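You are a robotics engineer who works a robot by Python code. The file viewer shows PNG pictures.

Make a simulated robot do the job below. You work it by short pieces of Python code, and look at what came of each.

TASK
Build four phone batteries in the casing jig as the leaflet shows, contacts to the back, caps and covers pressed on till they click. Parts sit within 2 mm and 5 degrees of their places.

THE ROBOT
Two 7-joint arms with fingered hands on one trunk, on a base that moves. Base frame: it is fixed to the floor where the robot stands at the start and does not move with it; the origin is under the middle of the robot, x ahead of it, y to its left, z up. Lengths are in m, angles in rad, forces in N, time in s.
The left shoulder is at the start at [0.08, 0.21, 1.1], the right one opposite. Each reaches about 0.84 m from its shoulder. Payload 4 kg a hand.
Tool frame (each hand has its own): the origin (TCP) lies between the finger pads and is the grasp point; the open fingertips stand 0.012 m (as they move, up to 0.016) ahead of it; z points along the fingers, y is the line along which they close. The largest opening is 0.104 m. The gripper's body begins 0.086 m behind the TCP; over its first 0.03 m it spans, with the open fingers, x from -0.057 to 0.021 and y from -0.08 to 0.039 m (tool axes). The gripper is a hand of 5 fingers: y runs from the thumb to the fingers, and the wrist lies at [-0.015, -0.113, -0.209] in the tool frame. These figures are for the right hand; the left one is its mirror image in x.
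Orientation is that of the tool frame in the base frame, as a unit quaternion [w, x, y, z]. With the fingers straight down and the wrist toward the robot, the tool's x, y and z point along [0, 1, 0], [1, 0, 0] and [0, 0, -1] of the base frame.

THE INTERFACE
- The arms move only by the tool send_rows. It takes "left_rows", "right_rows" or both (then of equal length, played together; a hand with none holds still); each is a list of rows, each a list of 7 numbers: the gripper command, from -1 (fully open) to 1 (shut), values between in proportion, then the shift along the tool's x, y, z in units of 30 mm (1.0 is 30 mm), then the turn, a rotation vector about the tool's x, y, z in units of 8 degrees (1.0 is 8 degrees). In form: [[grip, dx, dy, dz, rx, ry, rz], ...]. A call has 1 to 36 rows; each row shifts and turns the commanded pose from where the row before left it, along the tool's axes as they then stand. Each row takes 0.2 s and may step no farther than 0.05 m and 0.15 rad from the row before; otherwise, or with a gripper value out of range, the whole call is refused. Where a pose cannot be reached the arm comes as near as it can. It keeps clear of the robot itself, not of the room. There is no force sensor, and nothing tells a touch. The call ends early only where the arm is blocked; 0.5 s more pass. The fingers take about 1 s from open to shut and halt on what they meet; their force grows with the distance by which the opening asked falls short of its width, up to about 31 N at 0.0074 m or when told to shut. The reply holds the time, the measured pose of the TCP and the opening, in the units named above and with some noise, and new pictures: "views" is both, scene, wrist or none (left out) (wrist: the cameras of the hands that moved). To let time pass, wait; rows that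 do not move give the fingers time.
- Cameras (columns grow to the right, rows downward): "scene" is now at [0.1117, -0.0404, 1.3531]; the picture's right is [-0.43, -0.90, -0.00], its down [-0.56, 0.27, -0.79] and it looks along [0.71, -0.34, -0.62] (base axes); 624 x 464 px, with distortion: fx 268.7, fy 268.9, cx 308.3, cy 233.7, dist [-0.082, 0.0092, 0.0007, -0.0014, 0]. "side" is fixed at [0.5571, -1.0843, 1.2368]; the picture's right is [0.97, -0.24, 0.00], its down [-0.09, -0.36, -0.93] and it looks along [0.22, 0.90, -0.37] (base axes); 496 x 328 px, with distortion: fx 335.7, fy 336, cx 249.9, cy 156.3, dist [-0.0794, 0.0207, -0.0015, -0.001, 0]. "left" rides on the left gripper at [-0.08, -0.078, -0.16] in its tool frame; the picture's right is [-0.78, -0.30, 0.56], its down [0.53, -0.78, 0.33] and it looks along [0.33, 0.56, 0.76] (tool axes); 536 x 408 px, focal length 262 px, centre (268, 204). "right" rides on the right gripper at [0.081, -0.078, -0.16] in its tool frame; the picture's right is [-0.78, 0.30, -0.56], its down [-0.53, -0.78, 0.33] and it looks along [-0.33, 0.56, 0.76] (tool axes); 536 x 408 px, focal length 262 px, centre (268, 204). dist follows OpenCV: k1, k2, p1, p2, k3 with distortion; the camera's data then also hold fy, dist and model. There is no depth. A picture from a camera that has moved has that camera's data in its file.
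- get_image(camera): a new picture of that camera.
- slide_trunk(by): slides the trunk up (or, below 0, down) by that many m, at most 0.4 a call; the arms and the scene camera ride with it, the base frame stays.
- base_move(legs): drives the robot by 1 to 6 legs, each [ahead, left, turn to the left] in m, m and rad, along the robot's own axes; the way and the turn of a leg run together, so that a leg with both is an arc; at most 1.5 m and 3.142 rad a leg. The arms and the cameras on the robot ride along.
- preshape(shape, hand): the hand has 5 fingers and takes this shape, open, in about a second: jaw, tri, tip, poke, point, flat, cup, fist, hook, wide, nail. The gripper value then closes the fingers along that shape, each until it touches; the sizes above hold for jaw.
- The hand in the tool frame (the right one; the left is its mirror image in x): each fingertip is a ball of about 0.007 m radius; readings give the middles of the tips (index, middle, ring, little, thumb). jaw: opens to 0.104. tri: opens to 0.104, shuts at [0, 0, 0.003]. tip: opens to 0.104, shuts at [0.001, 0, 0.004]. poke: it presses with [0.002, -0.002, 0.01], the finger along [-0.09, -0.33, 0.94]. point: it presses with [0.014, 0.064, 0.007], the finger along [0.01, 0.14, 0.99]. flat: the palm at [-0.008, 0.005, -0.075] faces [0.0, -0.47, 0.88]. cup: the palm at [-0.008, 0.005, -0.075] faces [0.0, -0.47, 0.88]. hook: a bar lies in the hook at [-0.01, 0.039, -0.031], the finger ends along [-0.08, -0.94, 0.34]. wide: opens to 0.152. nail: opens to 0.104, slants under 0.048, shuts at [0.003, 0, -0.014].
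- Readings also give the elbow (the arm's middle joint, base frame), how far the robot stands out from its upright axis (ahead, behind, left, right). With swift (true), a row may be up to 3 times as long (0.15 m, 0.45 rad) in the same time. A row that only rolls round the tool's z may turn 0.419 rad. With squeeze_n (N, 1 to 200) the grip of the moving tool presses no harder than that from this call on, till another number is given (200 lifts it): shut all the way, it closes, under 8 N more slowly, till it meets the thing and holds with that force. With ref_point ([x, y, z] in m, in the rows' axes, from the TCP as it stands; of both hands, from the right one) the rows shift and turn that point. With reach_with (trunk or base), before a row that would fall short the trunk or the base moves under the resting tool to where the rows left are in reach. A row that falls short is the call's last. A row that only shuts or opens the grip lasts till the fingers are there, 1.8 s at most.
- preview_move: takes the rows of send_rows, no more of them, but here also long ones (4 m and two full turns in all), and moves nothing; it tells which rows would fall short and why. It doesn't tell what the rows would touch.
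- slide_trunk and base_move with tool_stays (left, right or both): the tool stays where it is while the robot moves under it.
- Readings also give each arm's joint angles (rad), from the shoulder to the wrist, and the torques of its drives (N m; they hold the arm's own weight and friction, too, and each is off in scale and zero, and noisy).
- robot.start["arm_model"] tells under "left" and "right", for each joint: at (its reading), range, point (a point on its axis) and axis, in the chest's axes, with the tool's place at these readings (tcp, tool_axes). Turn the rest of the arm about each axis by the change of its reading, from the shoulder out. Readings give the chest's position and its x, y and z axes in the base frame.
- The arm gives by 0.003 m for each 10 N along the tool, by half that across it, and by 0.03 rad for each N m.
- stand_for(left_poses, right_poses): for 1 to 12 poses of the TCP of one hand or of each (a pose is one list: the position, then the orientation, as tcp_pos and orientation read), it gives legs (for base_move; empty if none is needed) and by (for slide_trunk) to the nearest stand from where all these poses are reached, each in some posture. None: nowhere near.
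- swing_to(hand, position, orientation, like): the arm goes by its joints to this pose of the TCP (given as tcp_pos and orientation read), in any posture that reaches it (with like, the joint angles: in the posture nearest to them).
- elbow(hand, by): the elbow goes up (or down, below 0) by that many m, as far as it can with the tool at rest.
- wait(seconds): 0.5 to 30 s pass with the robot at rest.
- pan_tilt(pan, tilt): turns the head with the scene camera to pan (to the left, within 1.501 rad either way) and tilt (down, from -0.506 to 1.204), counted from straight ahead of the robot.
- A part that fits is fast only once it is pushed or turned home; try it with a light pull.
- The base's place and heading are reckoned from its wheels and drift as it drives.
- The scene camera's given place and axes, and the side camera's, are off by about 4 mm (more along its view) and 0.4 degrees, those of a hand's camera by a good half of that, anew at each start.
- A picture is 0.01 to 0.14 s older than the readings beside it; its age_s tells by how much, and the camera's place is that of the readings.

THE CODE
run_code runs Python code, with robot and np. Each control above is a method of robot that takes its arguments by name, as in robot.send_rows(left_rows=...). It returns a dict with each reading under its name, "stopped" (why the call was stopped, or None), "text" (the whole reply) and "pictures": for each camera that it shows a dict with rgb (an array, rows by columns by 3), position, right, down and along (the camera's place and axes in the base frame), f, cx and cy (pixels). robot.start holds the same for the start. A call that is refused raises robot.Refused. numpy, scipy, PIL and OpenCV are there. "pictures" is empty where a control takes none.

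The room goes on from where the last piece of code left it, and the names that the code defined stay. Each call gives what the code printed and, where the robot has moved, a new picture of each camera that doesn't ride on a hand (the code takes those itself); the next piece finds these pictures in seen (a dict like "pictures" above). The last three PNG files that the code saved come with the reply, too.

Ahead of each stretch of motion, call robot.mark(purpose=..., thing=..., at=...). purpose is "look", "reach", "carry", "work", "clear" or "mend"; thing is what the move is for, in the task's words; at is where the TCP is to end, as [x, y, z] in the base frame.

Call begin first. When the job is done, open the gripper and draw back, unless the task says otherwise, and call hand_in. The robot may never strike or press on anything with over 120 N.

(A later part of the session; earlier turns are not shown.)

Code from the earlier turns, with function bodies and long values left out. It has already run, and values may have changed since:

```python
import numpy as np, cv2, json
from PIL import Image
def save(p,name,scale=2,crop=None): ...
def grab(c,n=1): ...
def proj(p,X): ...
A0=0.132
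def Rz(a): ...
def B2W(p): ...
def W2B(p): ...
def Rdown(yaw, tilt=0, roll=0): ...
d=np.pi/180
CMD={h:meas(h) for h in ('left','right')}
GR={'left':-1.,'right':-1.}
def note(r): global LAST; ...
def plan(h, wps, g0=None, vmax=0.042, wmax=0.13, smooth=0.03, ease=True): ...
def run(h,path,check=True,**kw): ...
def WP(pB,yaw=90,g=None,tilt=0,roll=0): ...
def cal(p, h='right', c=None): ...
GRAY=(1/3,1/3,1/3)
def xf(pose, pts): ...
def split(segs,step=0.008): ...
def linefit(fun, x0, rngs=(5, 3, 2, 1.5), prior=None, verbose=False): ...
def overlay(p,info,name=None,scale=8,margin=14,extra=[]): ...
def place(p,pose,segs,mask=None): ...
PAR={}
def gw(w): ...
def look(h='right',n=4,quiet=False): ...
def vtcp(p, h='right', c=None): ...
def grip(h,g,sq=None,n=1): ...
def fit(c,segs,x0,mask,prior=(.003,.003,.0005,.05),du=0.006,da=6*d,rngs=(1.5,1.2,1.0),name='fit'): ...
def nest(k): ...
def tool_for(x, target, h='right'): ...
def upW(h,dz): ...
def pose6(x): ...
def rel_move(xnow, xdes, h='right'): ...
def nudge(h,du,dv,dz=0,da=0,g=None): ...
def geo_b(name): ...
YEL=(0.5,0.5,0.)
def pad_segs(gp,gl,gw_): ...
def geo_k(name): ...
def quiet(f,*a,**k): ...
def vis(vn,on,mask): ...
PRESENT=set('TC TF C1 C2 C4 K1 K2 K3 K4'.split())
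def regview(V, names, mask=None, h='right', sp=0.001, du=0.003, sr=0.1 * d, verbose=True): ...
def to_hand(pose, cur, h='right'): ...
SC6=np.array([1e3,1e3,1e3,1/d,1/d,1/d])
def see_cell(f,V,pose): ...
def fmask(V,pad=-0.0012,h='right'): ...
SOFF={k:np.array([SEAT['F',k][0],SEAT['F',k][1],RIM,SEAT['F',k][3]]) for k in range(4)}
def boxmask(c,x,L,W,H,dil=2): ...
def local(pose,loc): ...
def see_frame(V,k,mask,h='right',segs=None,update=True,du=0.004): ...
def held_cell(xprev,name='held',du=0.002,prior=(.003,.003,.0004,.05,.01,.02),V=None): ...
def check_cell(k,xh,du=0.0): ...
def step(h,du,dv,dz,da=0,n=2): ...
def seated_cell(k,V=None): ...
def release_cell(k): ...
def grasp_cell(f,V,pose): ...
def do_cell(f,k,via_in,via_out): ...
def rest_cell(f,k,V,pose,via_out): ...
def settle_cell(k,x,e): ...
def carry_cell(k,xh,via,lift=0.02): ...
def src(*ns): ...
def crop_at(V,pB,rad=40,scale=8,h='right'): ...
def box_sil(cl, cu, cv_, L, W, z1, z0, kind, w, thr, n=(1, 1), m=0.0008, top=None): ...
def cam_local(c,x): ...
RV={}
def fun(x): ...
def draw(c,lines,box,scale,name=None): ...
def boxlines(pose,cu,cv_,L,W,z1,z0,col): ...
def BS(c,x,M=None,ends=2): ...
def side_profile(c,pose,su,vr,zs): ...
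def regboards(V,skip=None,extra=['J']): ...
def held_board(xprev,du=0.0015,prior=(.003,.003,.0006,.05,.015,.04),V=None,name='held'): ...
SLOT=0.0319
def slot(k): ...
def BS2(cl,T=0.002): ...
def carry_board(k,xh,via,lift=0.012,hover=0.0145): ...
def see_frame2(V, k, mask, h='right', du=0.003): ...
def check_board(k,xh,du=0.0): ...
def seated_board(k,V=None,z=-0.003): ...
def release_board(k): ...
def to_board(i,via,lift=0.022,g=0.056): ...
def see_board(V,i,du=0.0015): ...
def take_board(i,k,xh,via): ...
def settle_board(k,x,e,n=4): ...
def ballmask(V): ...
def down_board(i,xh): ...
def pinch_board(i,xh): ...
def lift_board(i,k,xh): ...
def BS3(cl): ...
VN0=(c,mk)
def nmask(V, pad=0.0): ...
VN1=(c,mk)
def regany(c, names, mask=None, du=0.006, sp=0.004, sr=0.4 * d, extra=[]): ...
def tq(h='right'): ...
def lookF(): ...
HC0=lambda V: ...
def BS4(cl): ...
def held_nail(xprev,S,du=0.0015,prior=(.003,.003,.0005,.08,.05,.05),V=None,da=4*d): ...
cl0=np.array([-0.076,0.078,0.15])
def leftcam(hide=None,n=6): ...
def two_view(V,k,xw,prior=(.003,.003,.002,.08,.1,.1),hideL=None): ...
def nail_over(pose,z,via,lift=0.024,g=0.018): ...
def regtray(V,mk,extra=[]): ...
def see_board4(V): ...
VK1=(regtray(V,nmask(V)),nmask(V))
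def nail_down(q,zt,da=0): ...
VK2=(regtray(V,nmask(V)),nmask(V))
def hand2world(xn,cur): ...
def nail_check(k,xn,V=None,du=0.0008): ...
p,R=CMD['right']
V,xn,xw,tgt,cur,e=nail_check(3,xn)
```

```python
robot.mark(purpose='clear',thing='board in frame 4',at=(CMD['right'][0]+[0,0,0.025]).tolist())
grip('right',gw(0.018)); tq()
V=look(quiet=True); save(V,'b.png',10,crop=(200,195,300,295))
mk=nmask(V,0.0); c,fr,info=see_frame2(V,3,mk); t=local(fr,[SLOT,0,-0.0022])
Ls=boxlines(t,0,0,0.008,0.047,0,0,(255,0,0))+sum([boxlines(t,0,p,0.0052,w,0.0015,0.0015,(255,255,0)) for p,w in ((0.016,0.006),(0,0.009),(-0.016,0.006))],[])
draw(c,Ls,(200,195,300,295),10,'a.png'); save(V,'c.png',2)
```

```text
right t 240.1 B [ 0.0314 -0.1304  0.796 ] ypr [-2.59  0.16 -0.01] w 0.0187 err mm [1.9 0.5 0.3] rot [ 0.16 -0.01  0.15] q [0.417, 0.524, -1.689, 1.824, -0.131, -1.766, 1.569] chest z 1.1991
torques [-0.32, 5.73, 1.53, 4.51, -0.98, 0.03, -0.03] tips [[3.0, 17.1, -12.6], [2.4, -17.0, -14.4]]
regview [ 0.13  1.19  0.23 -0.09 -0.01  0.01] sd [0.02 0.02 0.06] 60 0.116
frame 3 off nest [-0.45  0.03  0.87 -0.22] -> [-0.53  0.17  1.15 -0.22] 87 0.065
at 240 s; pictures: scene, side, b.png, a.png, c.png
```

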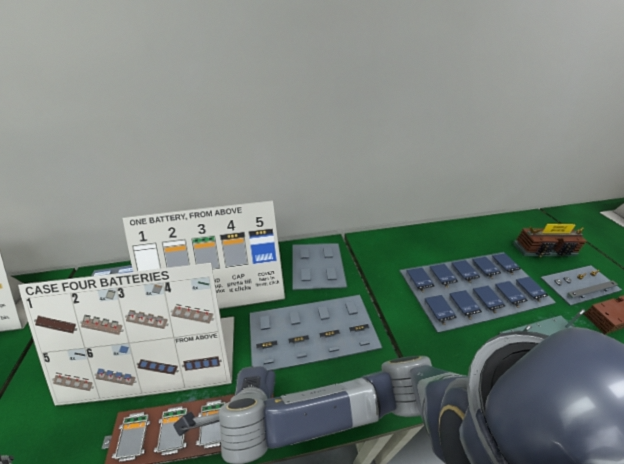

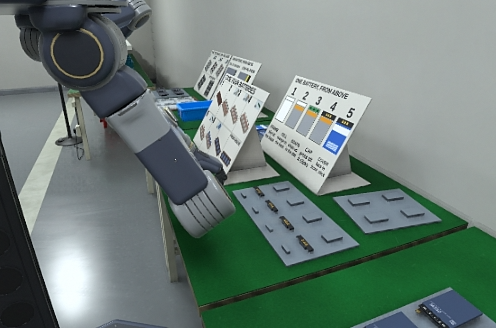

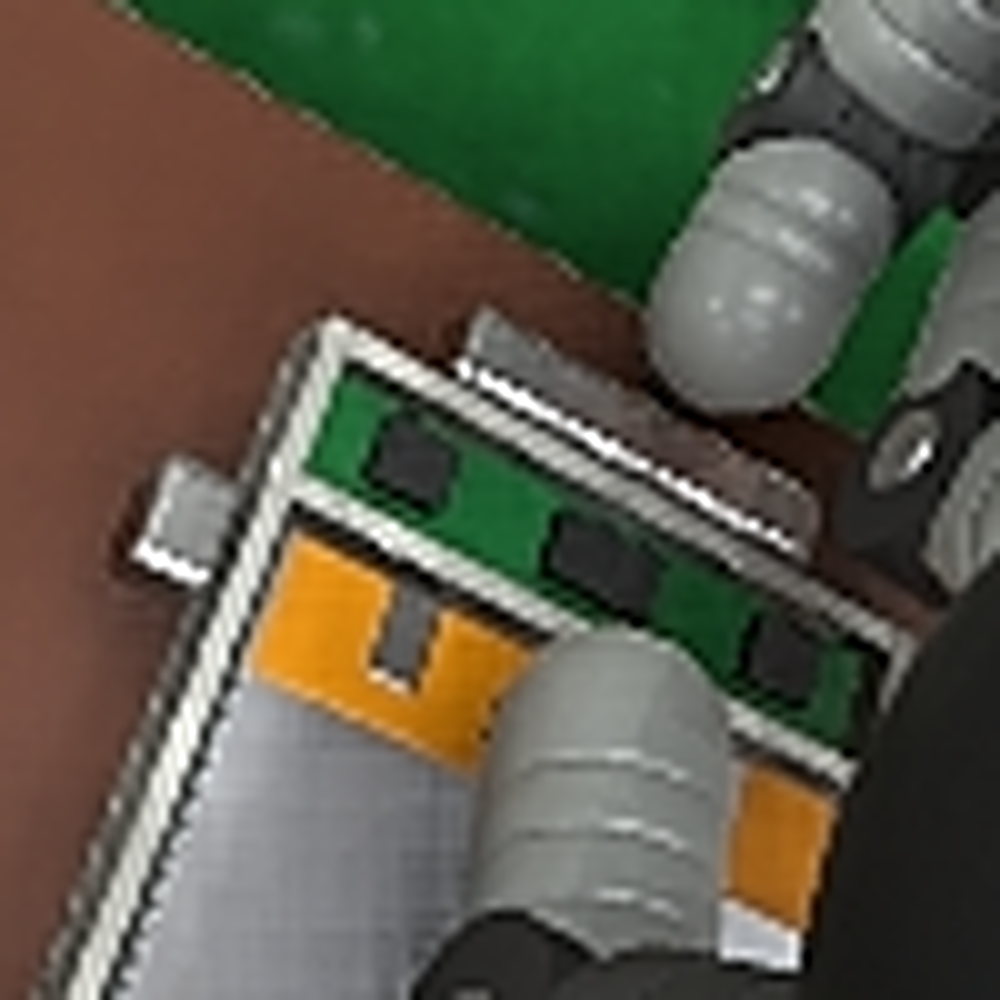

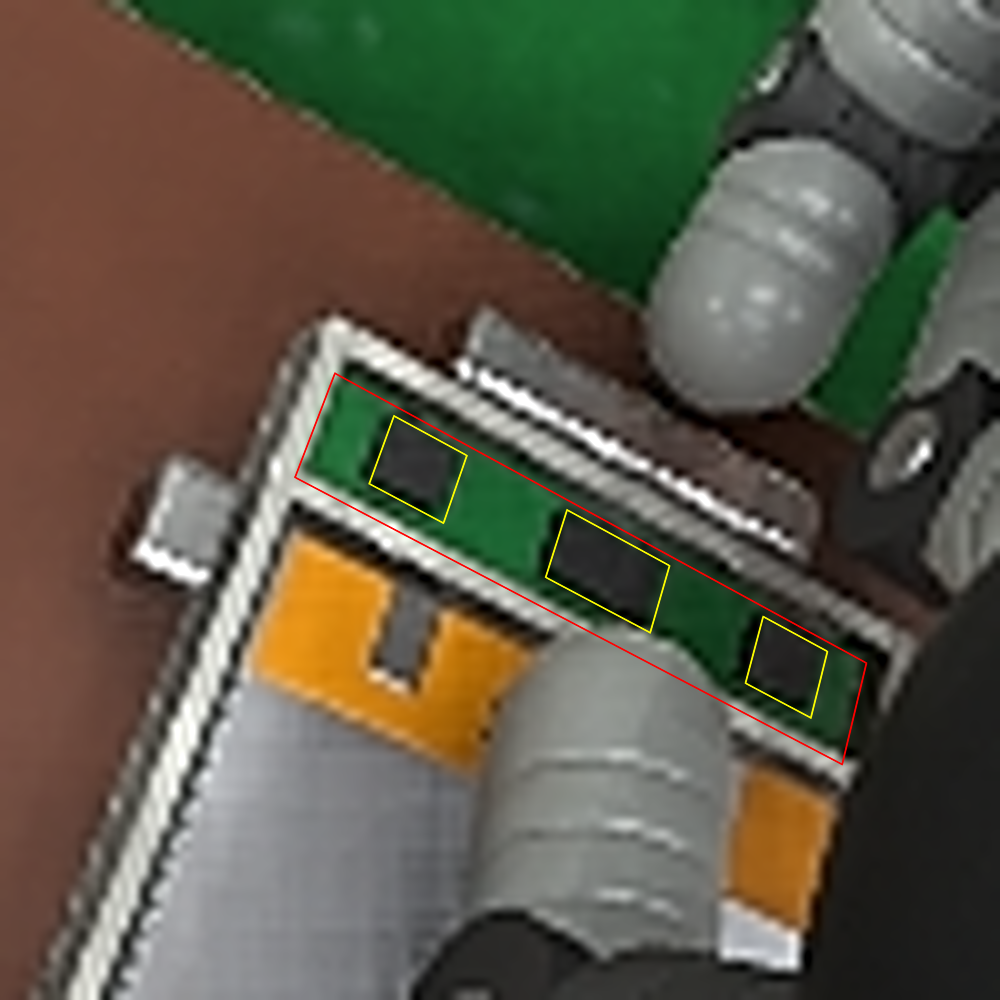

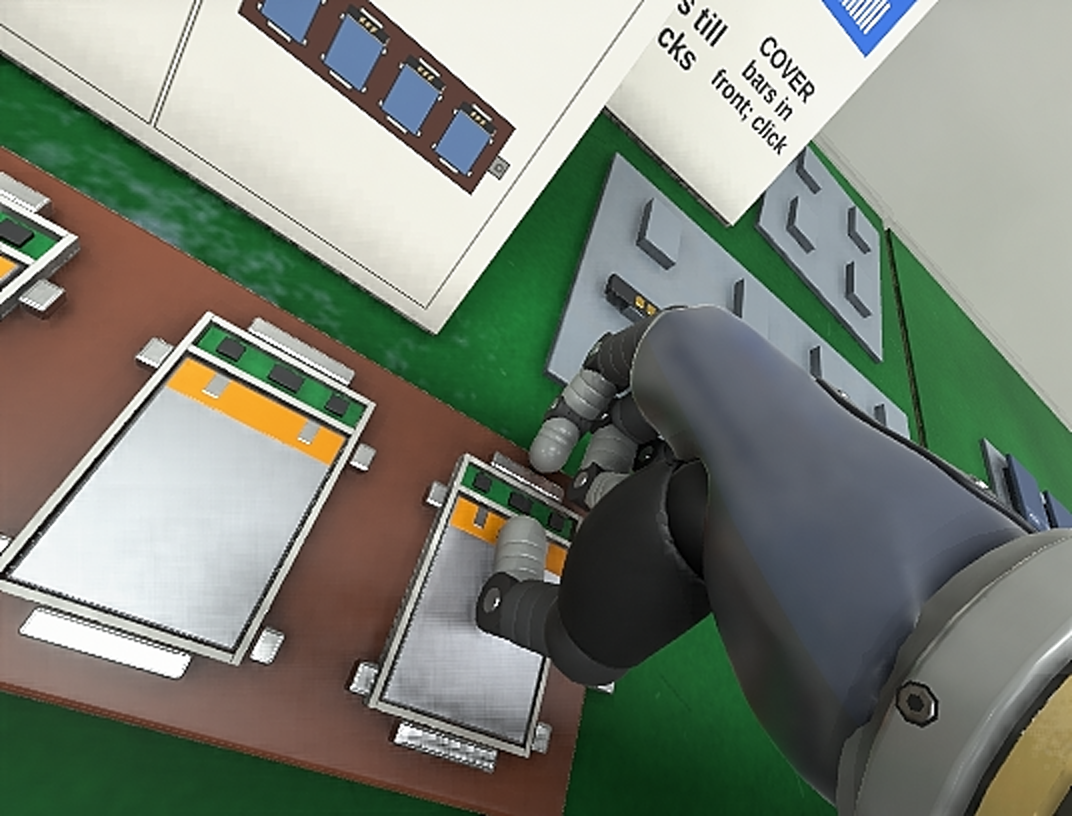

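```python
SOFF[3][[0,1,3]]=[-0.00047,0.00012,-0.22*d]; SOFF[0][[0,1,3]]=[-0.00022,-0.00008,-0.08*d]; SOFF[1][[0,1,3]]=[0.00018,0.00012,-0.05*d]; SOFF[2][[0,1,3]]=[-0.00025,0.0,-0.14*d]
KP={i:np.array([PAR['K%d'%i,'u'],PAR['K%d'%i,'v'],PAR['Kz'],PAR['K%d'%i,'a']]) for i in (1,2,3,4)}
def caplines(ps,L=0.0117,W=0.0546,zt=-0.0004,T=0.0012,H=0.004,tl=0.0012):
    return boxlines(ps,0,0,L,W,zt,zt-T,(255,0,0))+boxlines(ps,0,W/2-tl/2,L,tl,zt-T,zt-H,(0,255,255))+boxlines(ps,0,-W/2+tl/2,L,tl,zt-T,zt-H,(0,255,255))
def bright(c,g=0.55):
    q=dict(c); q['rgb']=(255*(c['rgb']/255.)**g).astype(np.uint8); return q
c=bright(VK2[0]); u=proj(c,B2W(KP[3][:3]))[0].astype(int); box=(u[0]-50,u[1]-42,u[0]+50,u[1]+42)
Image.fromarray(np.vstack([draw(c,caplines(KP[3]),box,11),draw(c,[],box,11)])).save('a.png')
c=bright(VK1[0]); u=proj(c,B2W(KP[2][:3]))[0].astype(int); box=(0,max(0,u[1]-45),u[0]+62,u[1]+50)
Image.fromarray(np.vstack([draw(c,caplines(KP[2]),box,9),draw(c,[],box,9)])).save('b.png')
save(V,'c.png',9,crop=(135,0,265,105))
```

```text
at 240 s; pictures: a.png, b.png, c.png
```

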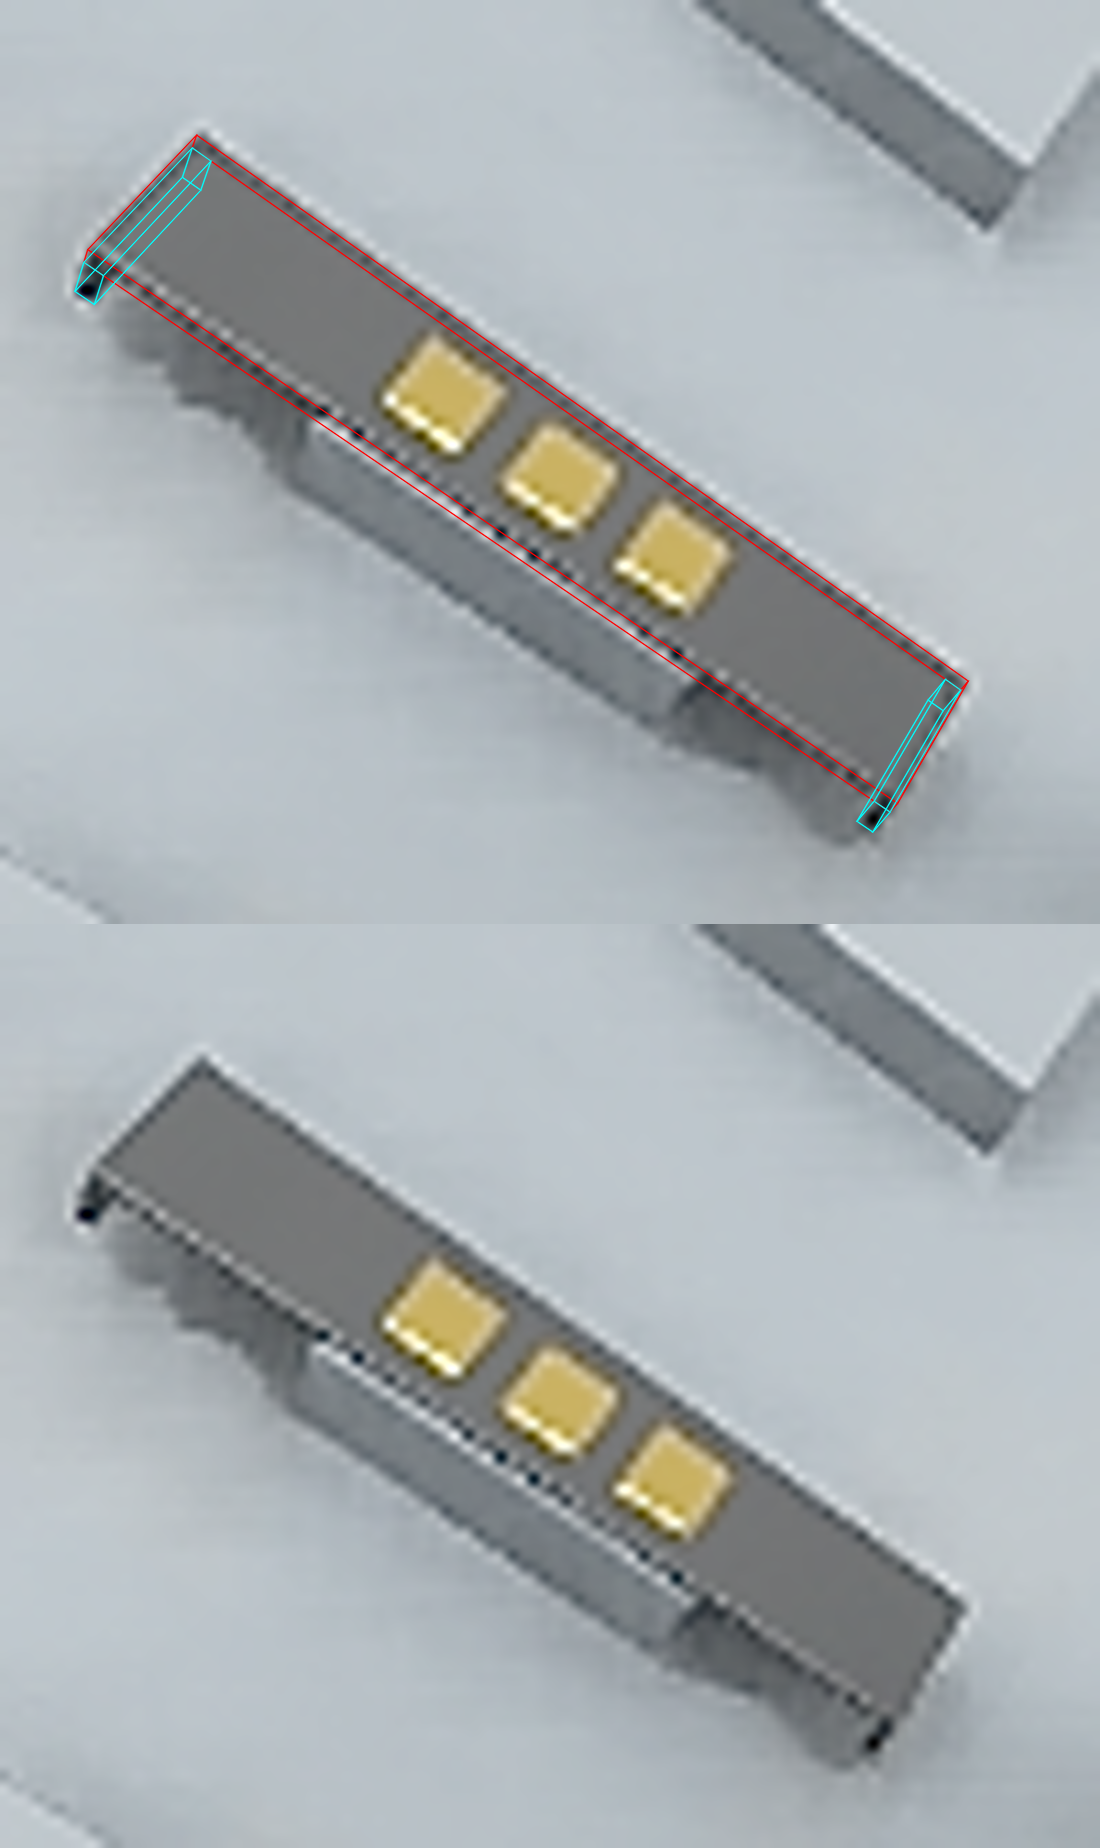

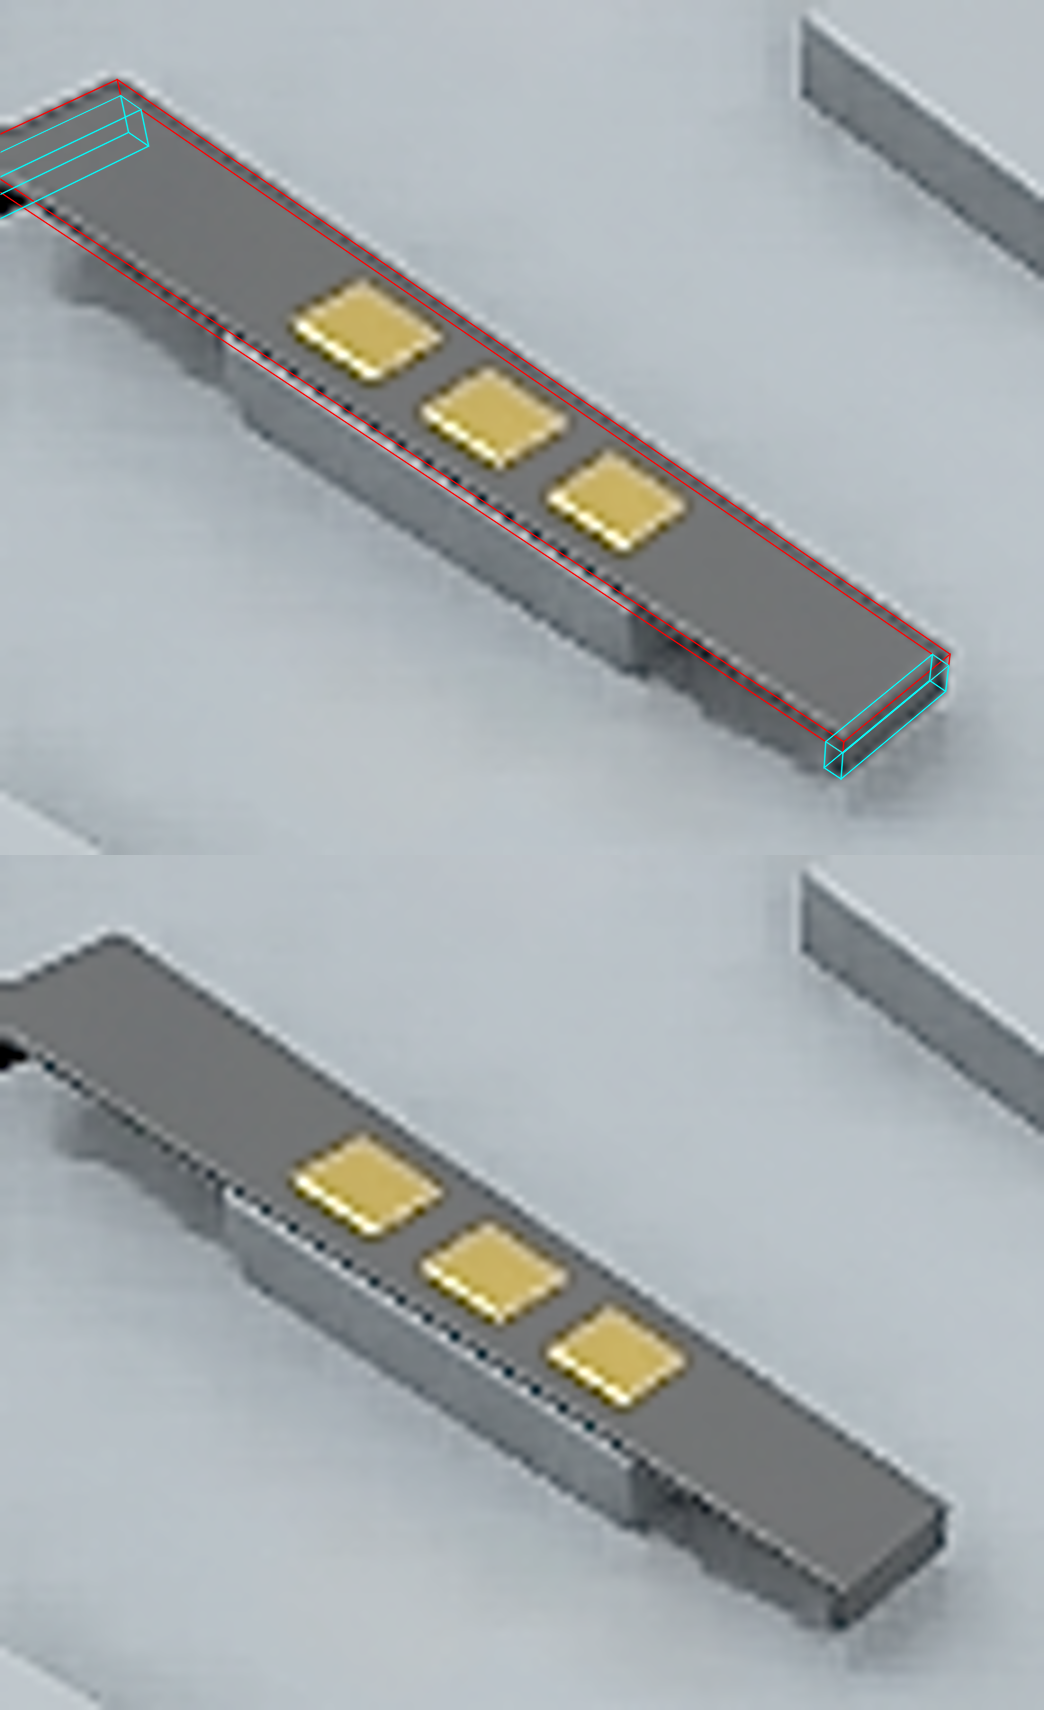

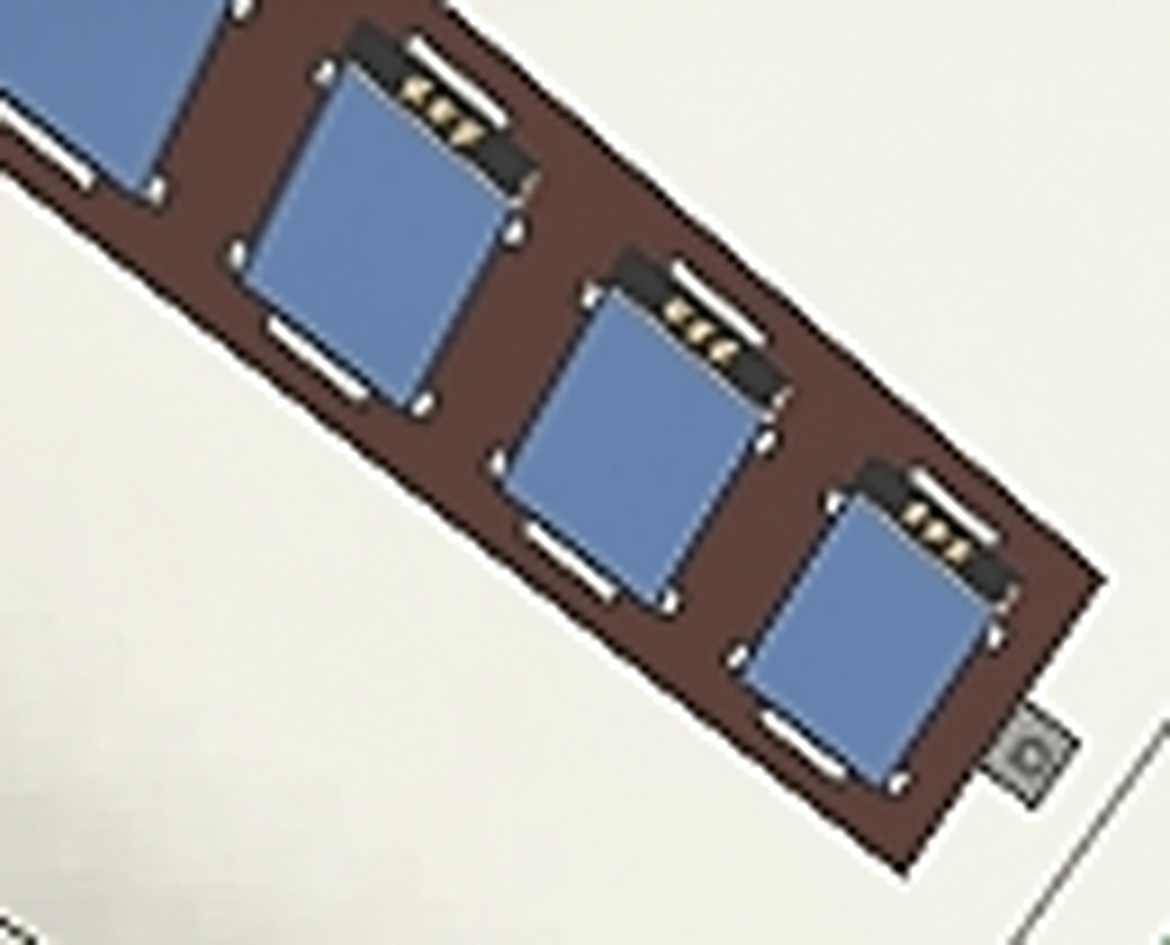

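```python
def KS(cl,outline=True,L=0.0114,W=0.0545):
    S=list(pad_segs(PAR['Gp'],PAR['Gl'],PAR['Gw']))
    if outline:
        l,h=L/2,W/2; m=0.001; z=-0.0006
        far_u=([l,-h+m,z],[l,h-m,z]) if cl[0]<0 else ([-l,h-m,z],[-l,-h+m,z])
        S+=split([far_u+('-',GRAY,8,12)])
    return S
KRX=-0.9*d; KHZ=-0.0008   # pad tops in hand (the plate's top is 0.6 mm lower)
CAPU=0.0327
def seat(k): return local(nest(k)+SOFF[k],[CAPU,0,0])
robot.mark(purpose='reach',thing='cap 1',at=B2W(np.r_[KP[1][:2],KP[1][2]-KHZ]).tolist())
run('right',plan('right',[upW('right',0.028),WP([0.05,-0.19,0.845],20,gw(0.04)),WP([0.13,-0.20,0.848],70,gw(0.07)),WP([0.161,-0.178,0.842],90.3,gw(0.09),roll=-0.9)],smooth=0.025,wmax=0.14),squeeze_n=200)
r=note(robot.preshape(shape='tri',hand='right')); GR['right']=-1
_,R=tool_for([0,0,KHZ,0,KRX,0],KP[1]); pW=B2W(np.r_[KP[1][0]-0.0017,KP[1][1],KP[1][2]+0.015])
run('right',plan('right',[(pW,R,gw(0.064))],vmax=0.01))
BON=set()
def see_cap(V,i):
    pose=KP[i]; mk=fmask(V,-0.0005); out=[]
    for ex in ([],['J']):
        cc=regview(V,sorted(PRESENT)+ex,fmask(V,0.0))
        x,info=fit(cc,KS(cam_local(cc,pose)),pose,mk,prior=(.003,.003,.00002,.05),du=0.001,da=1*d,name='cap')
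        x[3]=(x[3]+2*pose[3])/3; out.append(to_hand(x,vtcp(cc)))
    xh=(out[0]+out[1])/2
    print('in hand',(xh*SC6).round(2),'z both',(out[0][2]*1e3).round(2),(out[1][2]*1e3).round(2),'by reading',((pose[2]-vtcp(cal(V))[0][2])*1e3).round(2)); overlay(V,info,'a.png',scale=8,margin=34); return xh
V=look(); xh=see_cap(V,1); tq()
```

```text
right t 243.3 B [ 0.1615 -0.1797  0.8407] ypr [90.22  0.03 -1.26] w 0.0902 err mm [ 0.5 -1.7 -1.3] rot [ 0.36  0.03 -0.08] q [0.792, 1.297, -1.82, 1.482, 1.794, -0.775, -0.813] chest z 1.1985
right t 245.7 B [ 0.1645 -0.1714  0.8106] ypr [90.1  -0.08 -1.14] w 0.0655 err mm [1.8 0.8 0.1] rot [ 0.24 -0.08 -0.2 ] q [0.759, 1.23, -1.854, 1.408, 1.78, -0.731, -0.862] chest z 1.2004
cam tcp [ 0.1648 -0.1729  0.8102] [90.19 -0.1  -1.1 ] minus read [ 0.4  -1.49 -0.43] minus cmd [ 2.18 -0.69 -0.35] tips [[0.0092, 0.0391, 0.0036], [-0.0095, 0.0392, 0.004]] [0.0001, -0.0407, 0.0039]
regview [-0.5   0.2   0.91 -0.04 -0.05 -0.07] sd [0.07 0.04 0.09] 31 0.146
cap [ 164.76 -172.19  795.52    0.54] sd [0.05 0.07 0.02 0.2 ] 23 / 24 0.175
regview [-0.23  0.24  0.76 -0.21 -0.05 -0.09] sd [0.06 0.05 0.09] 81 0.227
cap [ 164.56 -172.16  795.52    0.72] sd [0.05 0.07 0.02 0.2 ] 23 / 24 0.176
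in hand [ -0.35  -0.05 -14.03   0.13  -1.17   0.01] z both -13.96 -14.11 by reading -14.87
torques [-0.4, 11.66, 4.49, 2.24, 0.24, 0.67, -0.01] tips [[9.2, 39.1, 3.6], [0.1, -40.7, 3.9]]
at 246 s; pictures: scene, side, a.png
```

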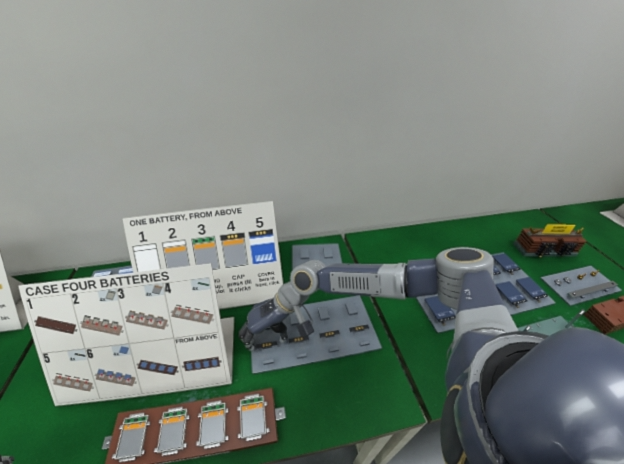

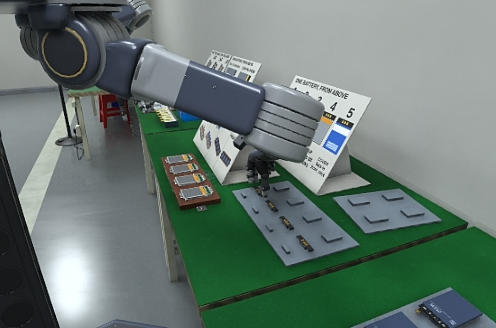

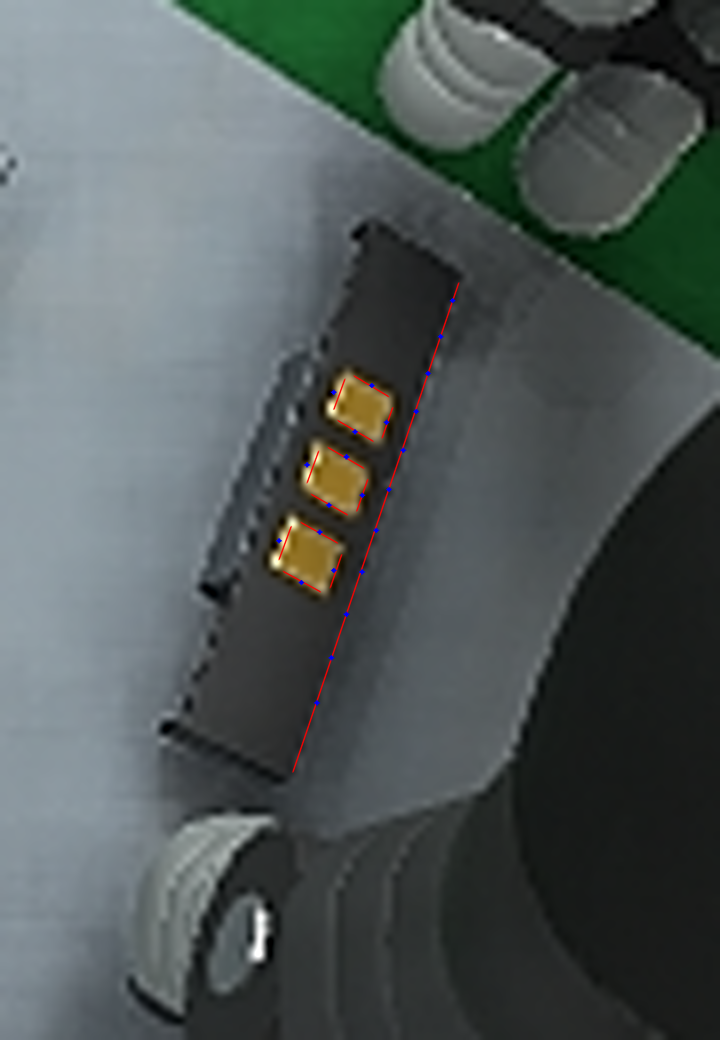

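```python
def down_cap(i,xh):
    des=[-0.0001,0.0,KHZ,0,KRX,0]
    pW,R=rel_move(xh,des); run('right',plan('right',[(pW,R,gw(0.062))],vmax=0.007)); tq()
    V=look(); return V,see_cap(V,i)
VK3=(regview(V,sorted(PRESENT),fmask(V,0.0)),fmask(V,0.0))
V,xh=down_cap(1,xh)
```

```text
regview [-0.5   0.2   0.91 -0.04 -0.05 -0.07] sd [0.07 0.04 0.09] 31 0.146
right t 246.7 B [ 0.1639 -0.171   0.7981] ypr [90.57  0.19 -0.59] w 0.0627 err mm [1.5 1.1 0.8] rot [-0.04  0.18  0.14] q [0.744, 1.206, -1.857, 1.377, 1.772, -0.733, -0.881] chest z 1.2004
torques [-0.15, 11.59, 3.23, 2.0, 0.08, 0.38, 0.0] tips [[9.5, 38.6, 3.8], [0.0, -39.1, 3.2]]
cam tcp [ 0.1641 -0.1727  0.7985] [90.61  0.18 -0.6 ] minus read [ 0.22 -1.76  0.37] minus cmd [ 1.71 -0.65  1.18] tips [[0.0095, 0.0386, 0.0038], [-0.0097, 0.0382, 0.0044]] [0.0, -0.0391, 0.0032]
regview [-0.6  -0.62  0.6  -0.08 -0.05 -0.01] sd [0.06 0.03 0.08] 28 0.148
cap [ 164.72 -172.21  795.52    0.4 ] sd [0.05 0.06 0.02 0.24] 21 / 24 0.158
regview [-0.24 -0.56  0.38 -0.25 -0.    0.  ] sd [0.08 0.08 0.12] 68 0.297
cap [ 164.49 -172.16  795.52    0.61] sd [0.05 0.06 0.02 0.24] 21 / 24 0.158
in hand [ 0.16 -0.95 -2.26 -0.39 -0.62 -0.18] z both -2.15 -2.38 by reading -2.77
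at 247 s; pictures: scene, side, a.png
```

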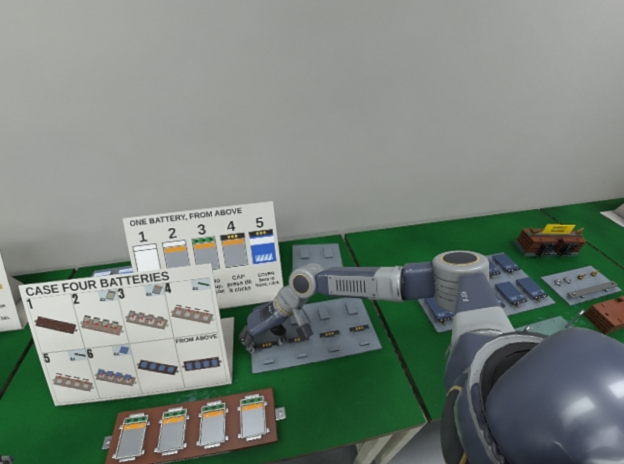

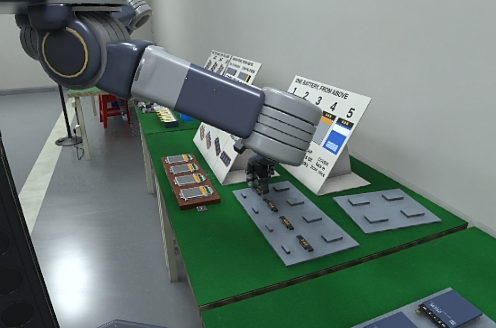

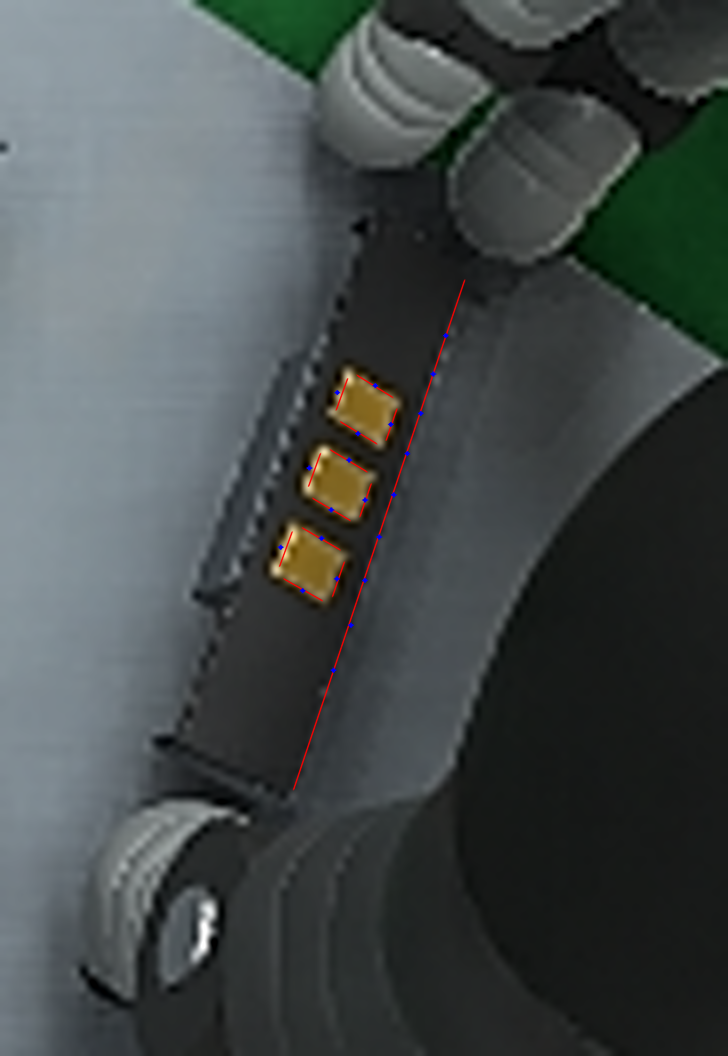

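```python
nudge('right',0,-0.0005,-0.0013); tq(); V=look(); xh=see_cap(V,1)
save(V,'b.png',12,crop=(215,255,285,325)); save(grab('left',6),'c.png',12,crop=(285,55,355,115))
```

```text
right t 247.0 B [ 0.1641 -0.1715  0.798 ] ypr [90.57  0.19 -0.59] w 0.0622 err mm [1.7 1.1 2. ] rot [-0.04  0.18  0.14] q [0.742, 1.206, -1.857, 1.377, 1.772, -0.735, -0.883] chest z 1.2004
torques [-0.53, 9.99, 2.44, 0.99, -0.2, 0.19, -0.08] tips [[9.5, 38.6, 3.8], [0.0, -39.1, 3.2]]
cam tcp [ 0.1644 -0.1733  0.7984] [90.6   0.16 -0.52] minus read [ 0.21 -1.77  0.39] minus cmd [ 1.93 -0.7   2.4 ] tips [[0.0095, 0.0386, 0.0038], [-0.0097, 0.0382, 0.0044]] [0.0, -0.0391, 0.0032]
regview [-0.49 -0.64  0.63 -0.1  -0.05  0.  ] sd [0.06 0.03 0.08] 29 0.145
cap [ 164.65 -172.2   795.52   -0.17] sd [0.06 0.07 0.02 0.28] 22 / 24 0.18
regview [-0.18 -0.62  0.5  -0.28  0.01 -0.  ] sd [0.07 0.06 0.12] 68 0.291
cap [ 164.41 -172.16  795.52    0.05] sd [0.06 0.07 0.02 0.28] 22 / 24 0.179
in hand [-0.05 -0.44 -2.11 -0.6  -0.57 -0.17] z both -2.04 -2.17 by reading -2.68
at 247 s; pictures: scene, side, a.png, b.png, c.png
```

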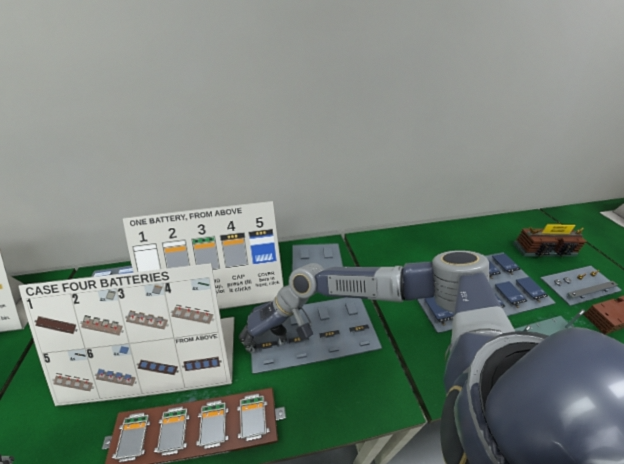

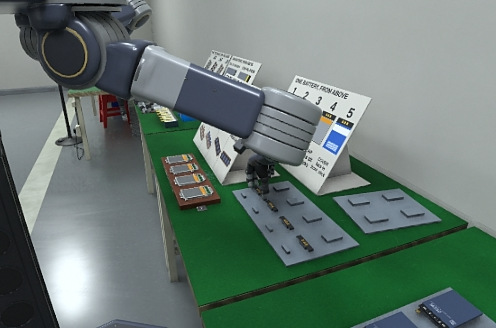

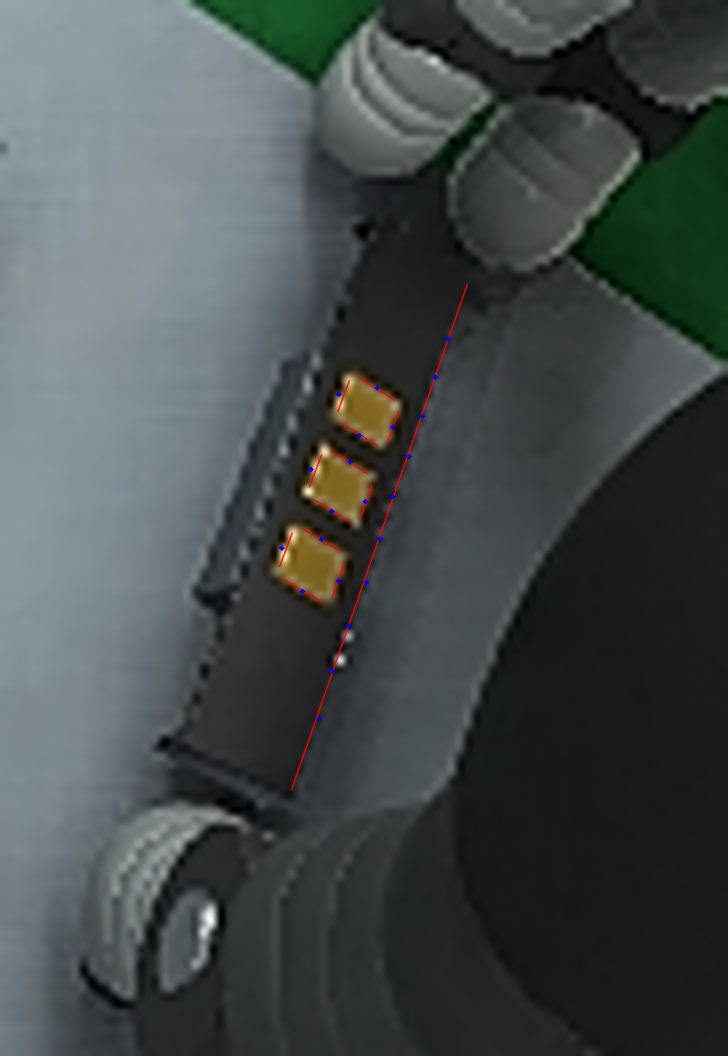

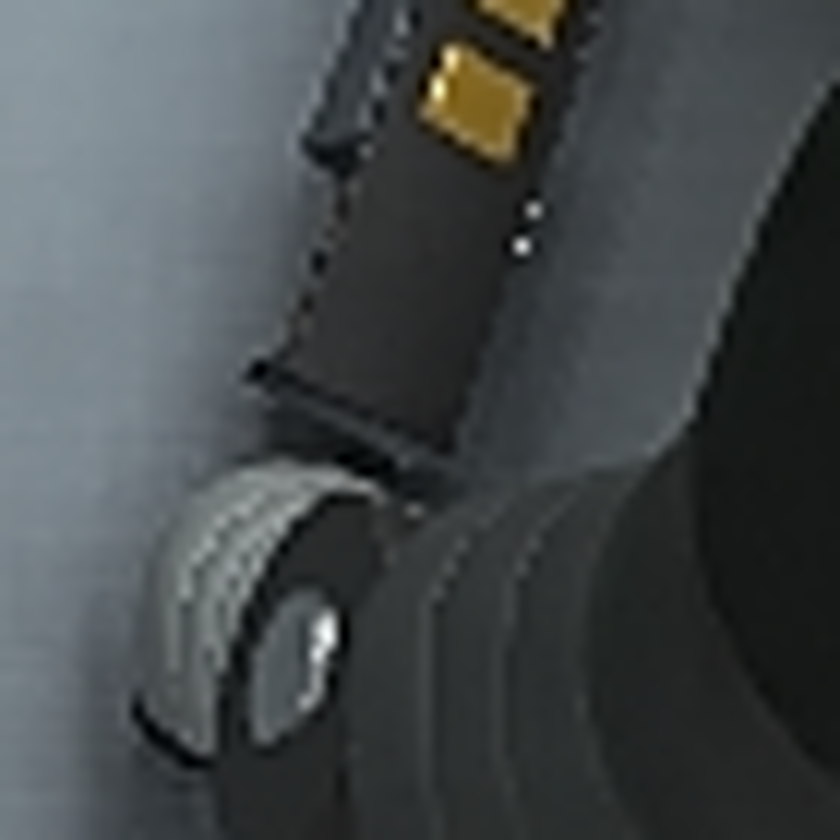

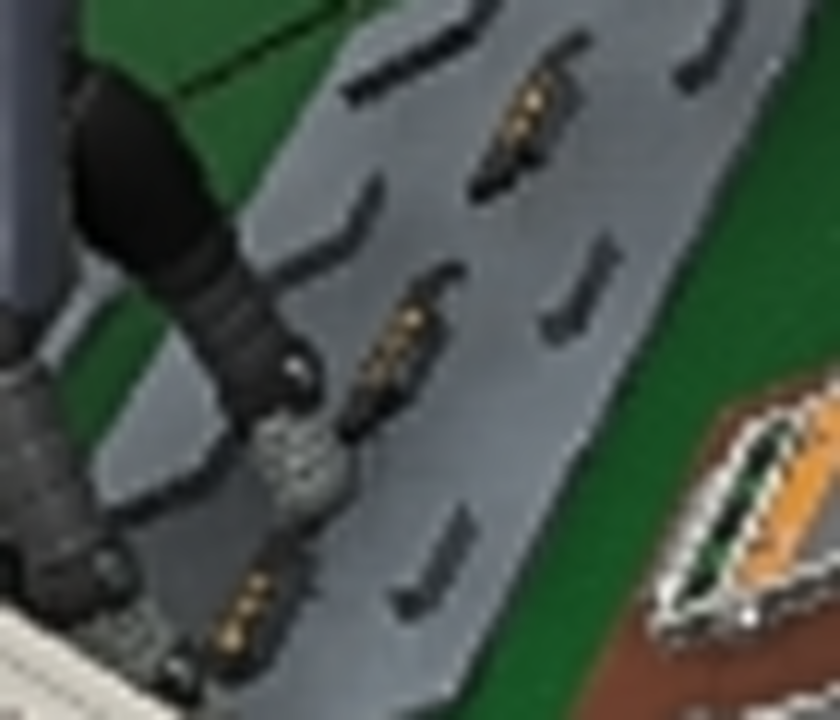

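```python
VK4=(regview(V,sorted(PRESENT),fmask(V,0.0)),fmask(V,0.0))
VS={'VC1':RV['VC1'],'K7':RV['K7'],'K4':RV['K4'],'K1':RV['K1'],'K6':RV['K6'],'N0':VN0,'N1':VN1,'k1':VK1,'k2':VK2,'k3':VK3}
def capS(cl,L,W,zt,H):
    l,h=L/2,W/2; m=0.001; S=[]
    if cl[0]<l: S.append(([l,-h+m,zt],[l,h-m,zt],'-',GRAY,10,12))
    if cl[0]>-l: S.append(([-l,h-m,zt],[-l,-h+m,zt],'-',GRAY,10,12))
    S.append(([l-m,h,zt if cl[1]<h else zt-H],[-l+m,h,zt if cl[1]<h else zt-H],'-',GRAY,10,4))
    S.append(([-l+m,-h,zt if cl[1]>-h else zt-H],[l-m,-h,zt if cl[1]>-h else zt-H],'-',GRAY,10,4))
    return split(S)
def padS(cl,gl,gw_,z1,z0):
    S=[]
    for k in (-1,0,1):
        for s in box_sil(cl,0,k*0.008,gl,gw_,z1,z1,'+',YEL,12,n=(1,1)):
            A=(s[0]+s[1])/2; nu=(A[0]<-0.002 and cl[0]<0) or (A[0]>0.002 and cl[0]>0); nv=abs(A[0])<0.002 and ((A[1]-k*0.008)*(cl[1]-k*0.008)>0)
            if not(nu or nv): S.append(s)
    return S
x0=np.r_[0.0114,0.0545,-0.0005,0.0035,0.006,0.005,0.0,np.concatenate([KP[i][[0,1,3]] for i in (1,2,3,4)])]
def fun(x):
    F=[]
    for n,(c,mk) in VS.items():
        for i in range(4):
            q=x[7+3*i:10+3*i]; ps=np.array([q[0],q[1],PAR['Kz'],q[2]]); cl=cam_local(c,KP[i+1])
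            if np.linalg.norm(cl)<0.3 and (c['position']-B2W(ps[:3]))@c['along']<-0.08: F+=place(c,ps,capS(cl,*x[:4])+padS(cl,x[4],x[5],x[6],x[2]),mk)
    return F
x,info=linefit(fun,x0,rngs=(1.5,1.2,1.0),prior=np.r_[[.002]*7,[.002,.002,.02]*4])
print('L W zt H gl gw zpad',(x[:7]*1e3).round(2),(info['sd'][:7]*1e3).round(2),info['n'],info['N'],info['rms']); print((x[7:].reshape(4,3)*[1e3,1e3,1/d]).round(2))
xK=x.copy()
# side band of the plate and the pedestal, as for the board
zs=np.arange(0.002,-0.0125,-0.0004); ps=np.array([x[13],x[14],PAR['Kz'],x[15]]); ps2=np.array([x[10],x[11],PAR['Kz'],x[12]]); ps4=np.array([x[16],x[17],PAR['Kz'],x[18]])
A=side_profile(VK2[0],ps,-x[0]/2,(-0.008,0.008),zs); B=side_profile(VK2[0],ps,-x[0]/2,(0.02,0.024),zs); C=side_profile(VK2[0],ps2,-x[0]/2,(-0.008,0.008),zs); D=side_profile(RV['K4'][0],ps4,x[0]/2,(-0.008,0.008),zs); E=side_profile(RV['K4'][0],ps4,x[0]/2,(0.018,0.024),zs)
for i,z in enumerate(zs): print(round(z*1e3,1),[int(q[i].mean()) for q in (A,B,C,D,E)])
```

```text
regview [-0.49 -0.64  0.63 -0.1  -0.05  0.  ] sd [0.06 0.03 0.08] 29 0.145
L W zt H gl gw zpad [12.14 54.95 -0.51  3.62  5.89  4.96  0.15] [0.03 0.03 0.03 0.06 0.04 0.03 0.04] 530 754 0.125
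[[ 164.35 -172.19    0.34]
 [ 164.88 -257.04    0.25]
 [ 165.16 -341.91    0.19]
 [ 165.54 -426.91    0.34]]
2.0 [56, 61, 60, 84, 82]
1.6 [60, 60, 61, 87, 85]
1.2 [65, 66, 65, 88, 84]
0.8 [68, 79, 70, 74, 70]
0.4 [65, 86, 62, 50, 44]
0.0 [60, 70, 49, 30, 24]
-0.4 [71, 50, 68, 40, 24]
-0.8 [105, 46, 112, 60, 39]
-1.2 [121, 53, 129, 65, 54]
-1.6 [111, 58, 107, 54, 58]
-2.0 [89, 59, 80, 40, 56]
-2.4 [73, 60, 70, 35, 53]
-2.8 [68, 62, 71, 34, 53]
-3.2 [69, 62, 72, 35, 52]
-3.6 [70, 63, 72, 34, 52]
-4.0 [71, 63, 71, 34, 52]
-4.4 [70, 64, 70, 33, 53]
-4.8 [70, 64, 69, 31, 53]
-5.2 [69, 66, 69, 30, 53]
-5.6 [69, 72, 68, 29, 52]
-6.0 [68, 79, 68, 29, 51]
-6.4 [67, 89, 67, 28, 50]
-6.8 [65, 98, 65, 26, 50]
-7.2 [61, 105, 62, 22, 51]
-7.6 [59, 110, 60, 21, 53]
-8.0 [63, 114, 65, 25, 57]
-8.4 [80, 118, 82, 36, 60]
-8.8 [102, 120, 104, 46, 61]
-9.2 [119, 122, 118, 52, 61]
-9.6 [125, 124, 120, 54, 62]
-10.0 [125, 126, 119, 56, 63]
-10.4 [123, 128, 118, 59, 65]
-10.8 [123, 130, 118, 61, 68]
-11.2 [123, 131, 119, 64, 71]
-11.6 [124, 133, 120, 68, 76]
-12.0 [125, 134, 121, 73, 82]
-12.4 [125, 136, 123, 79, 89]
at 247 s; pictures: none, as the robot has not moved
```

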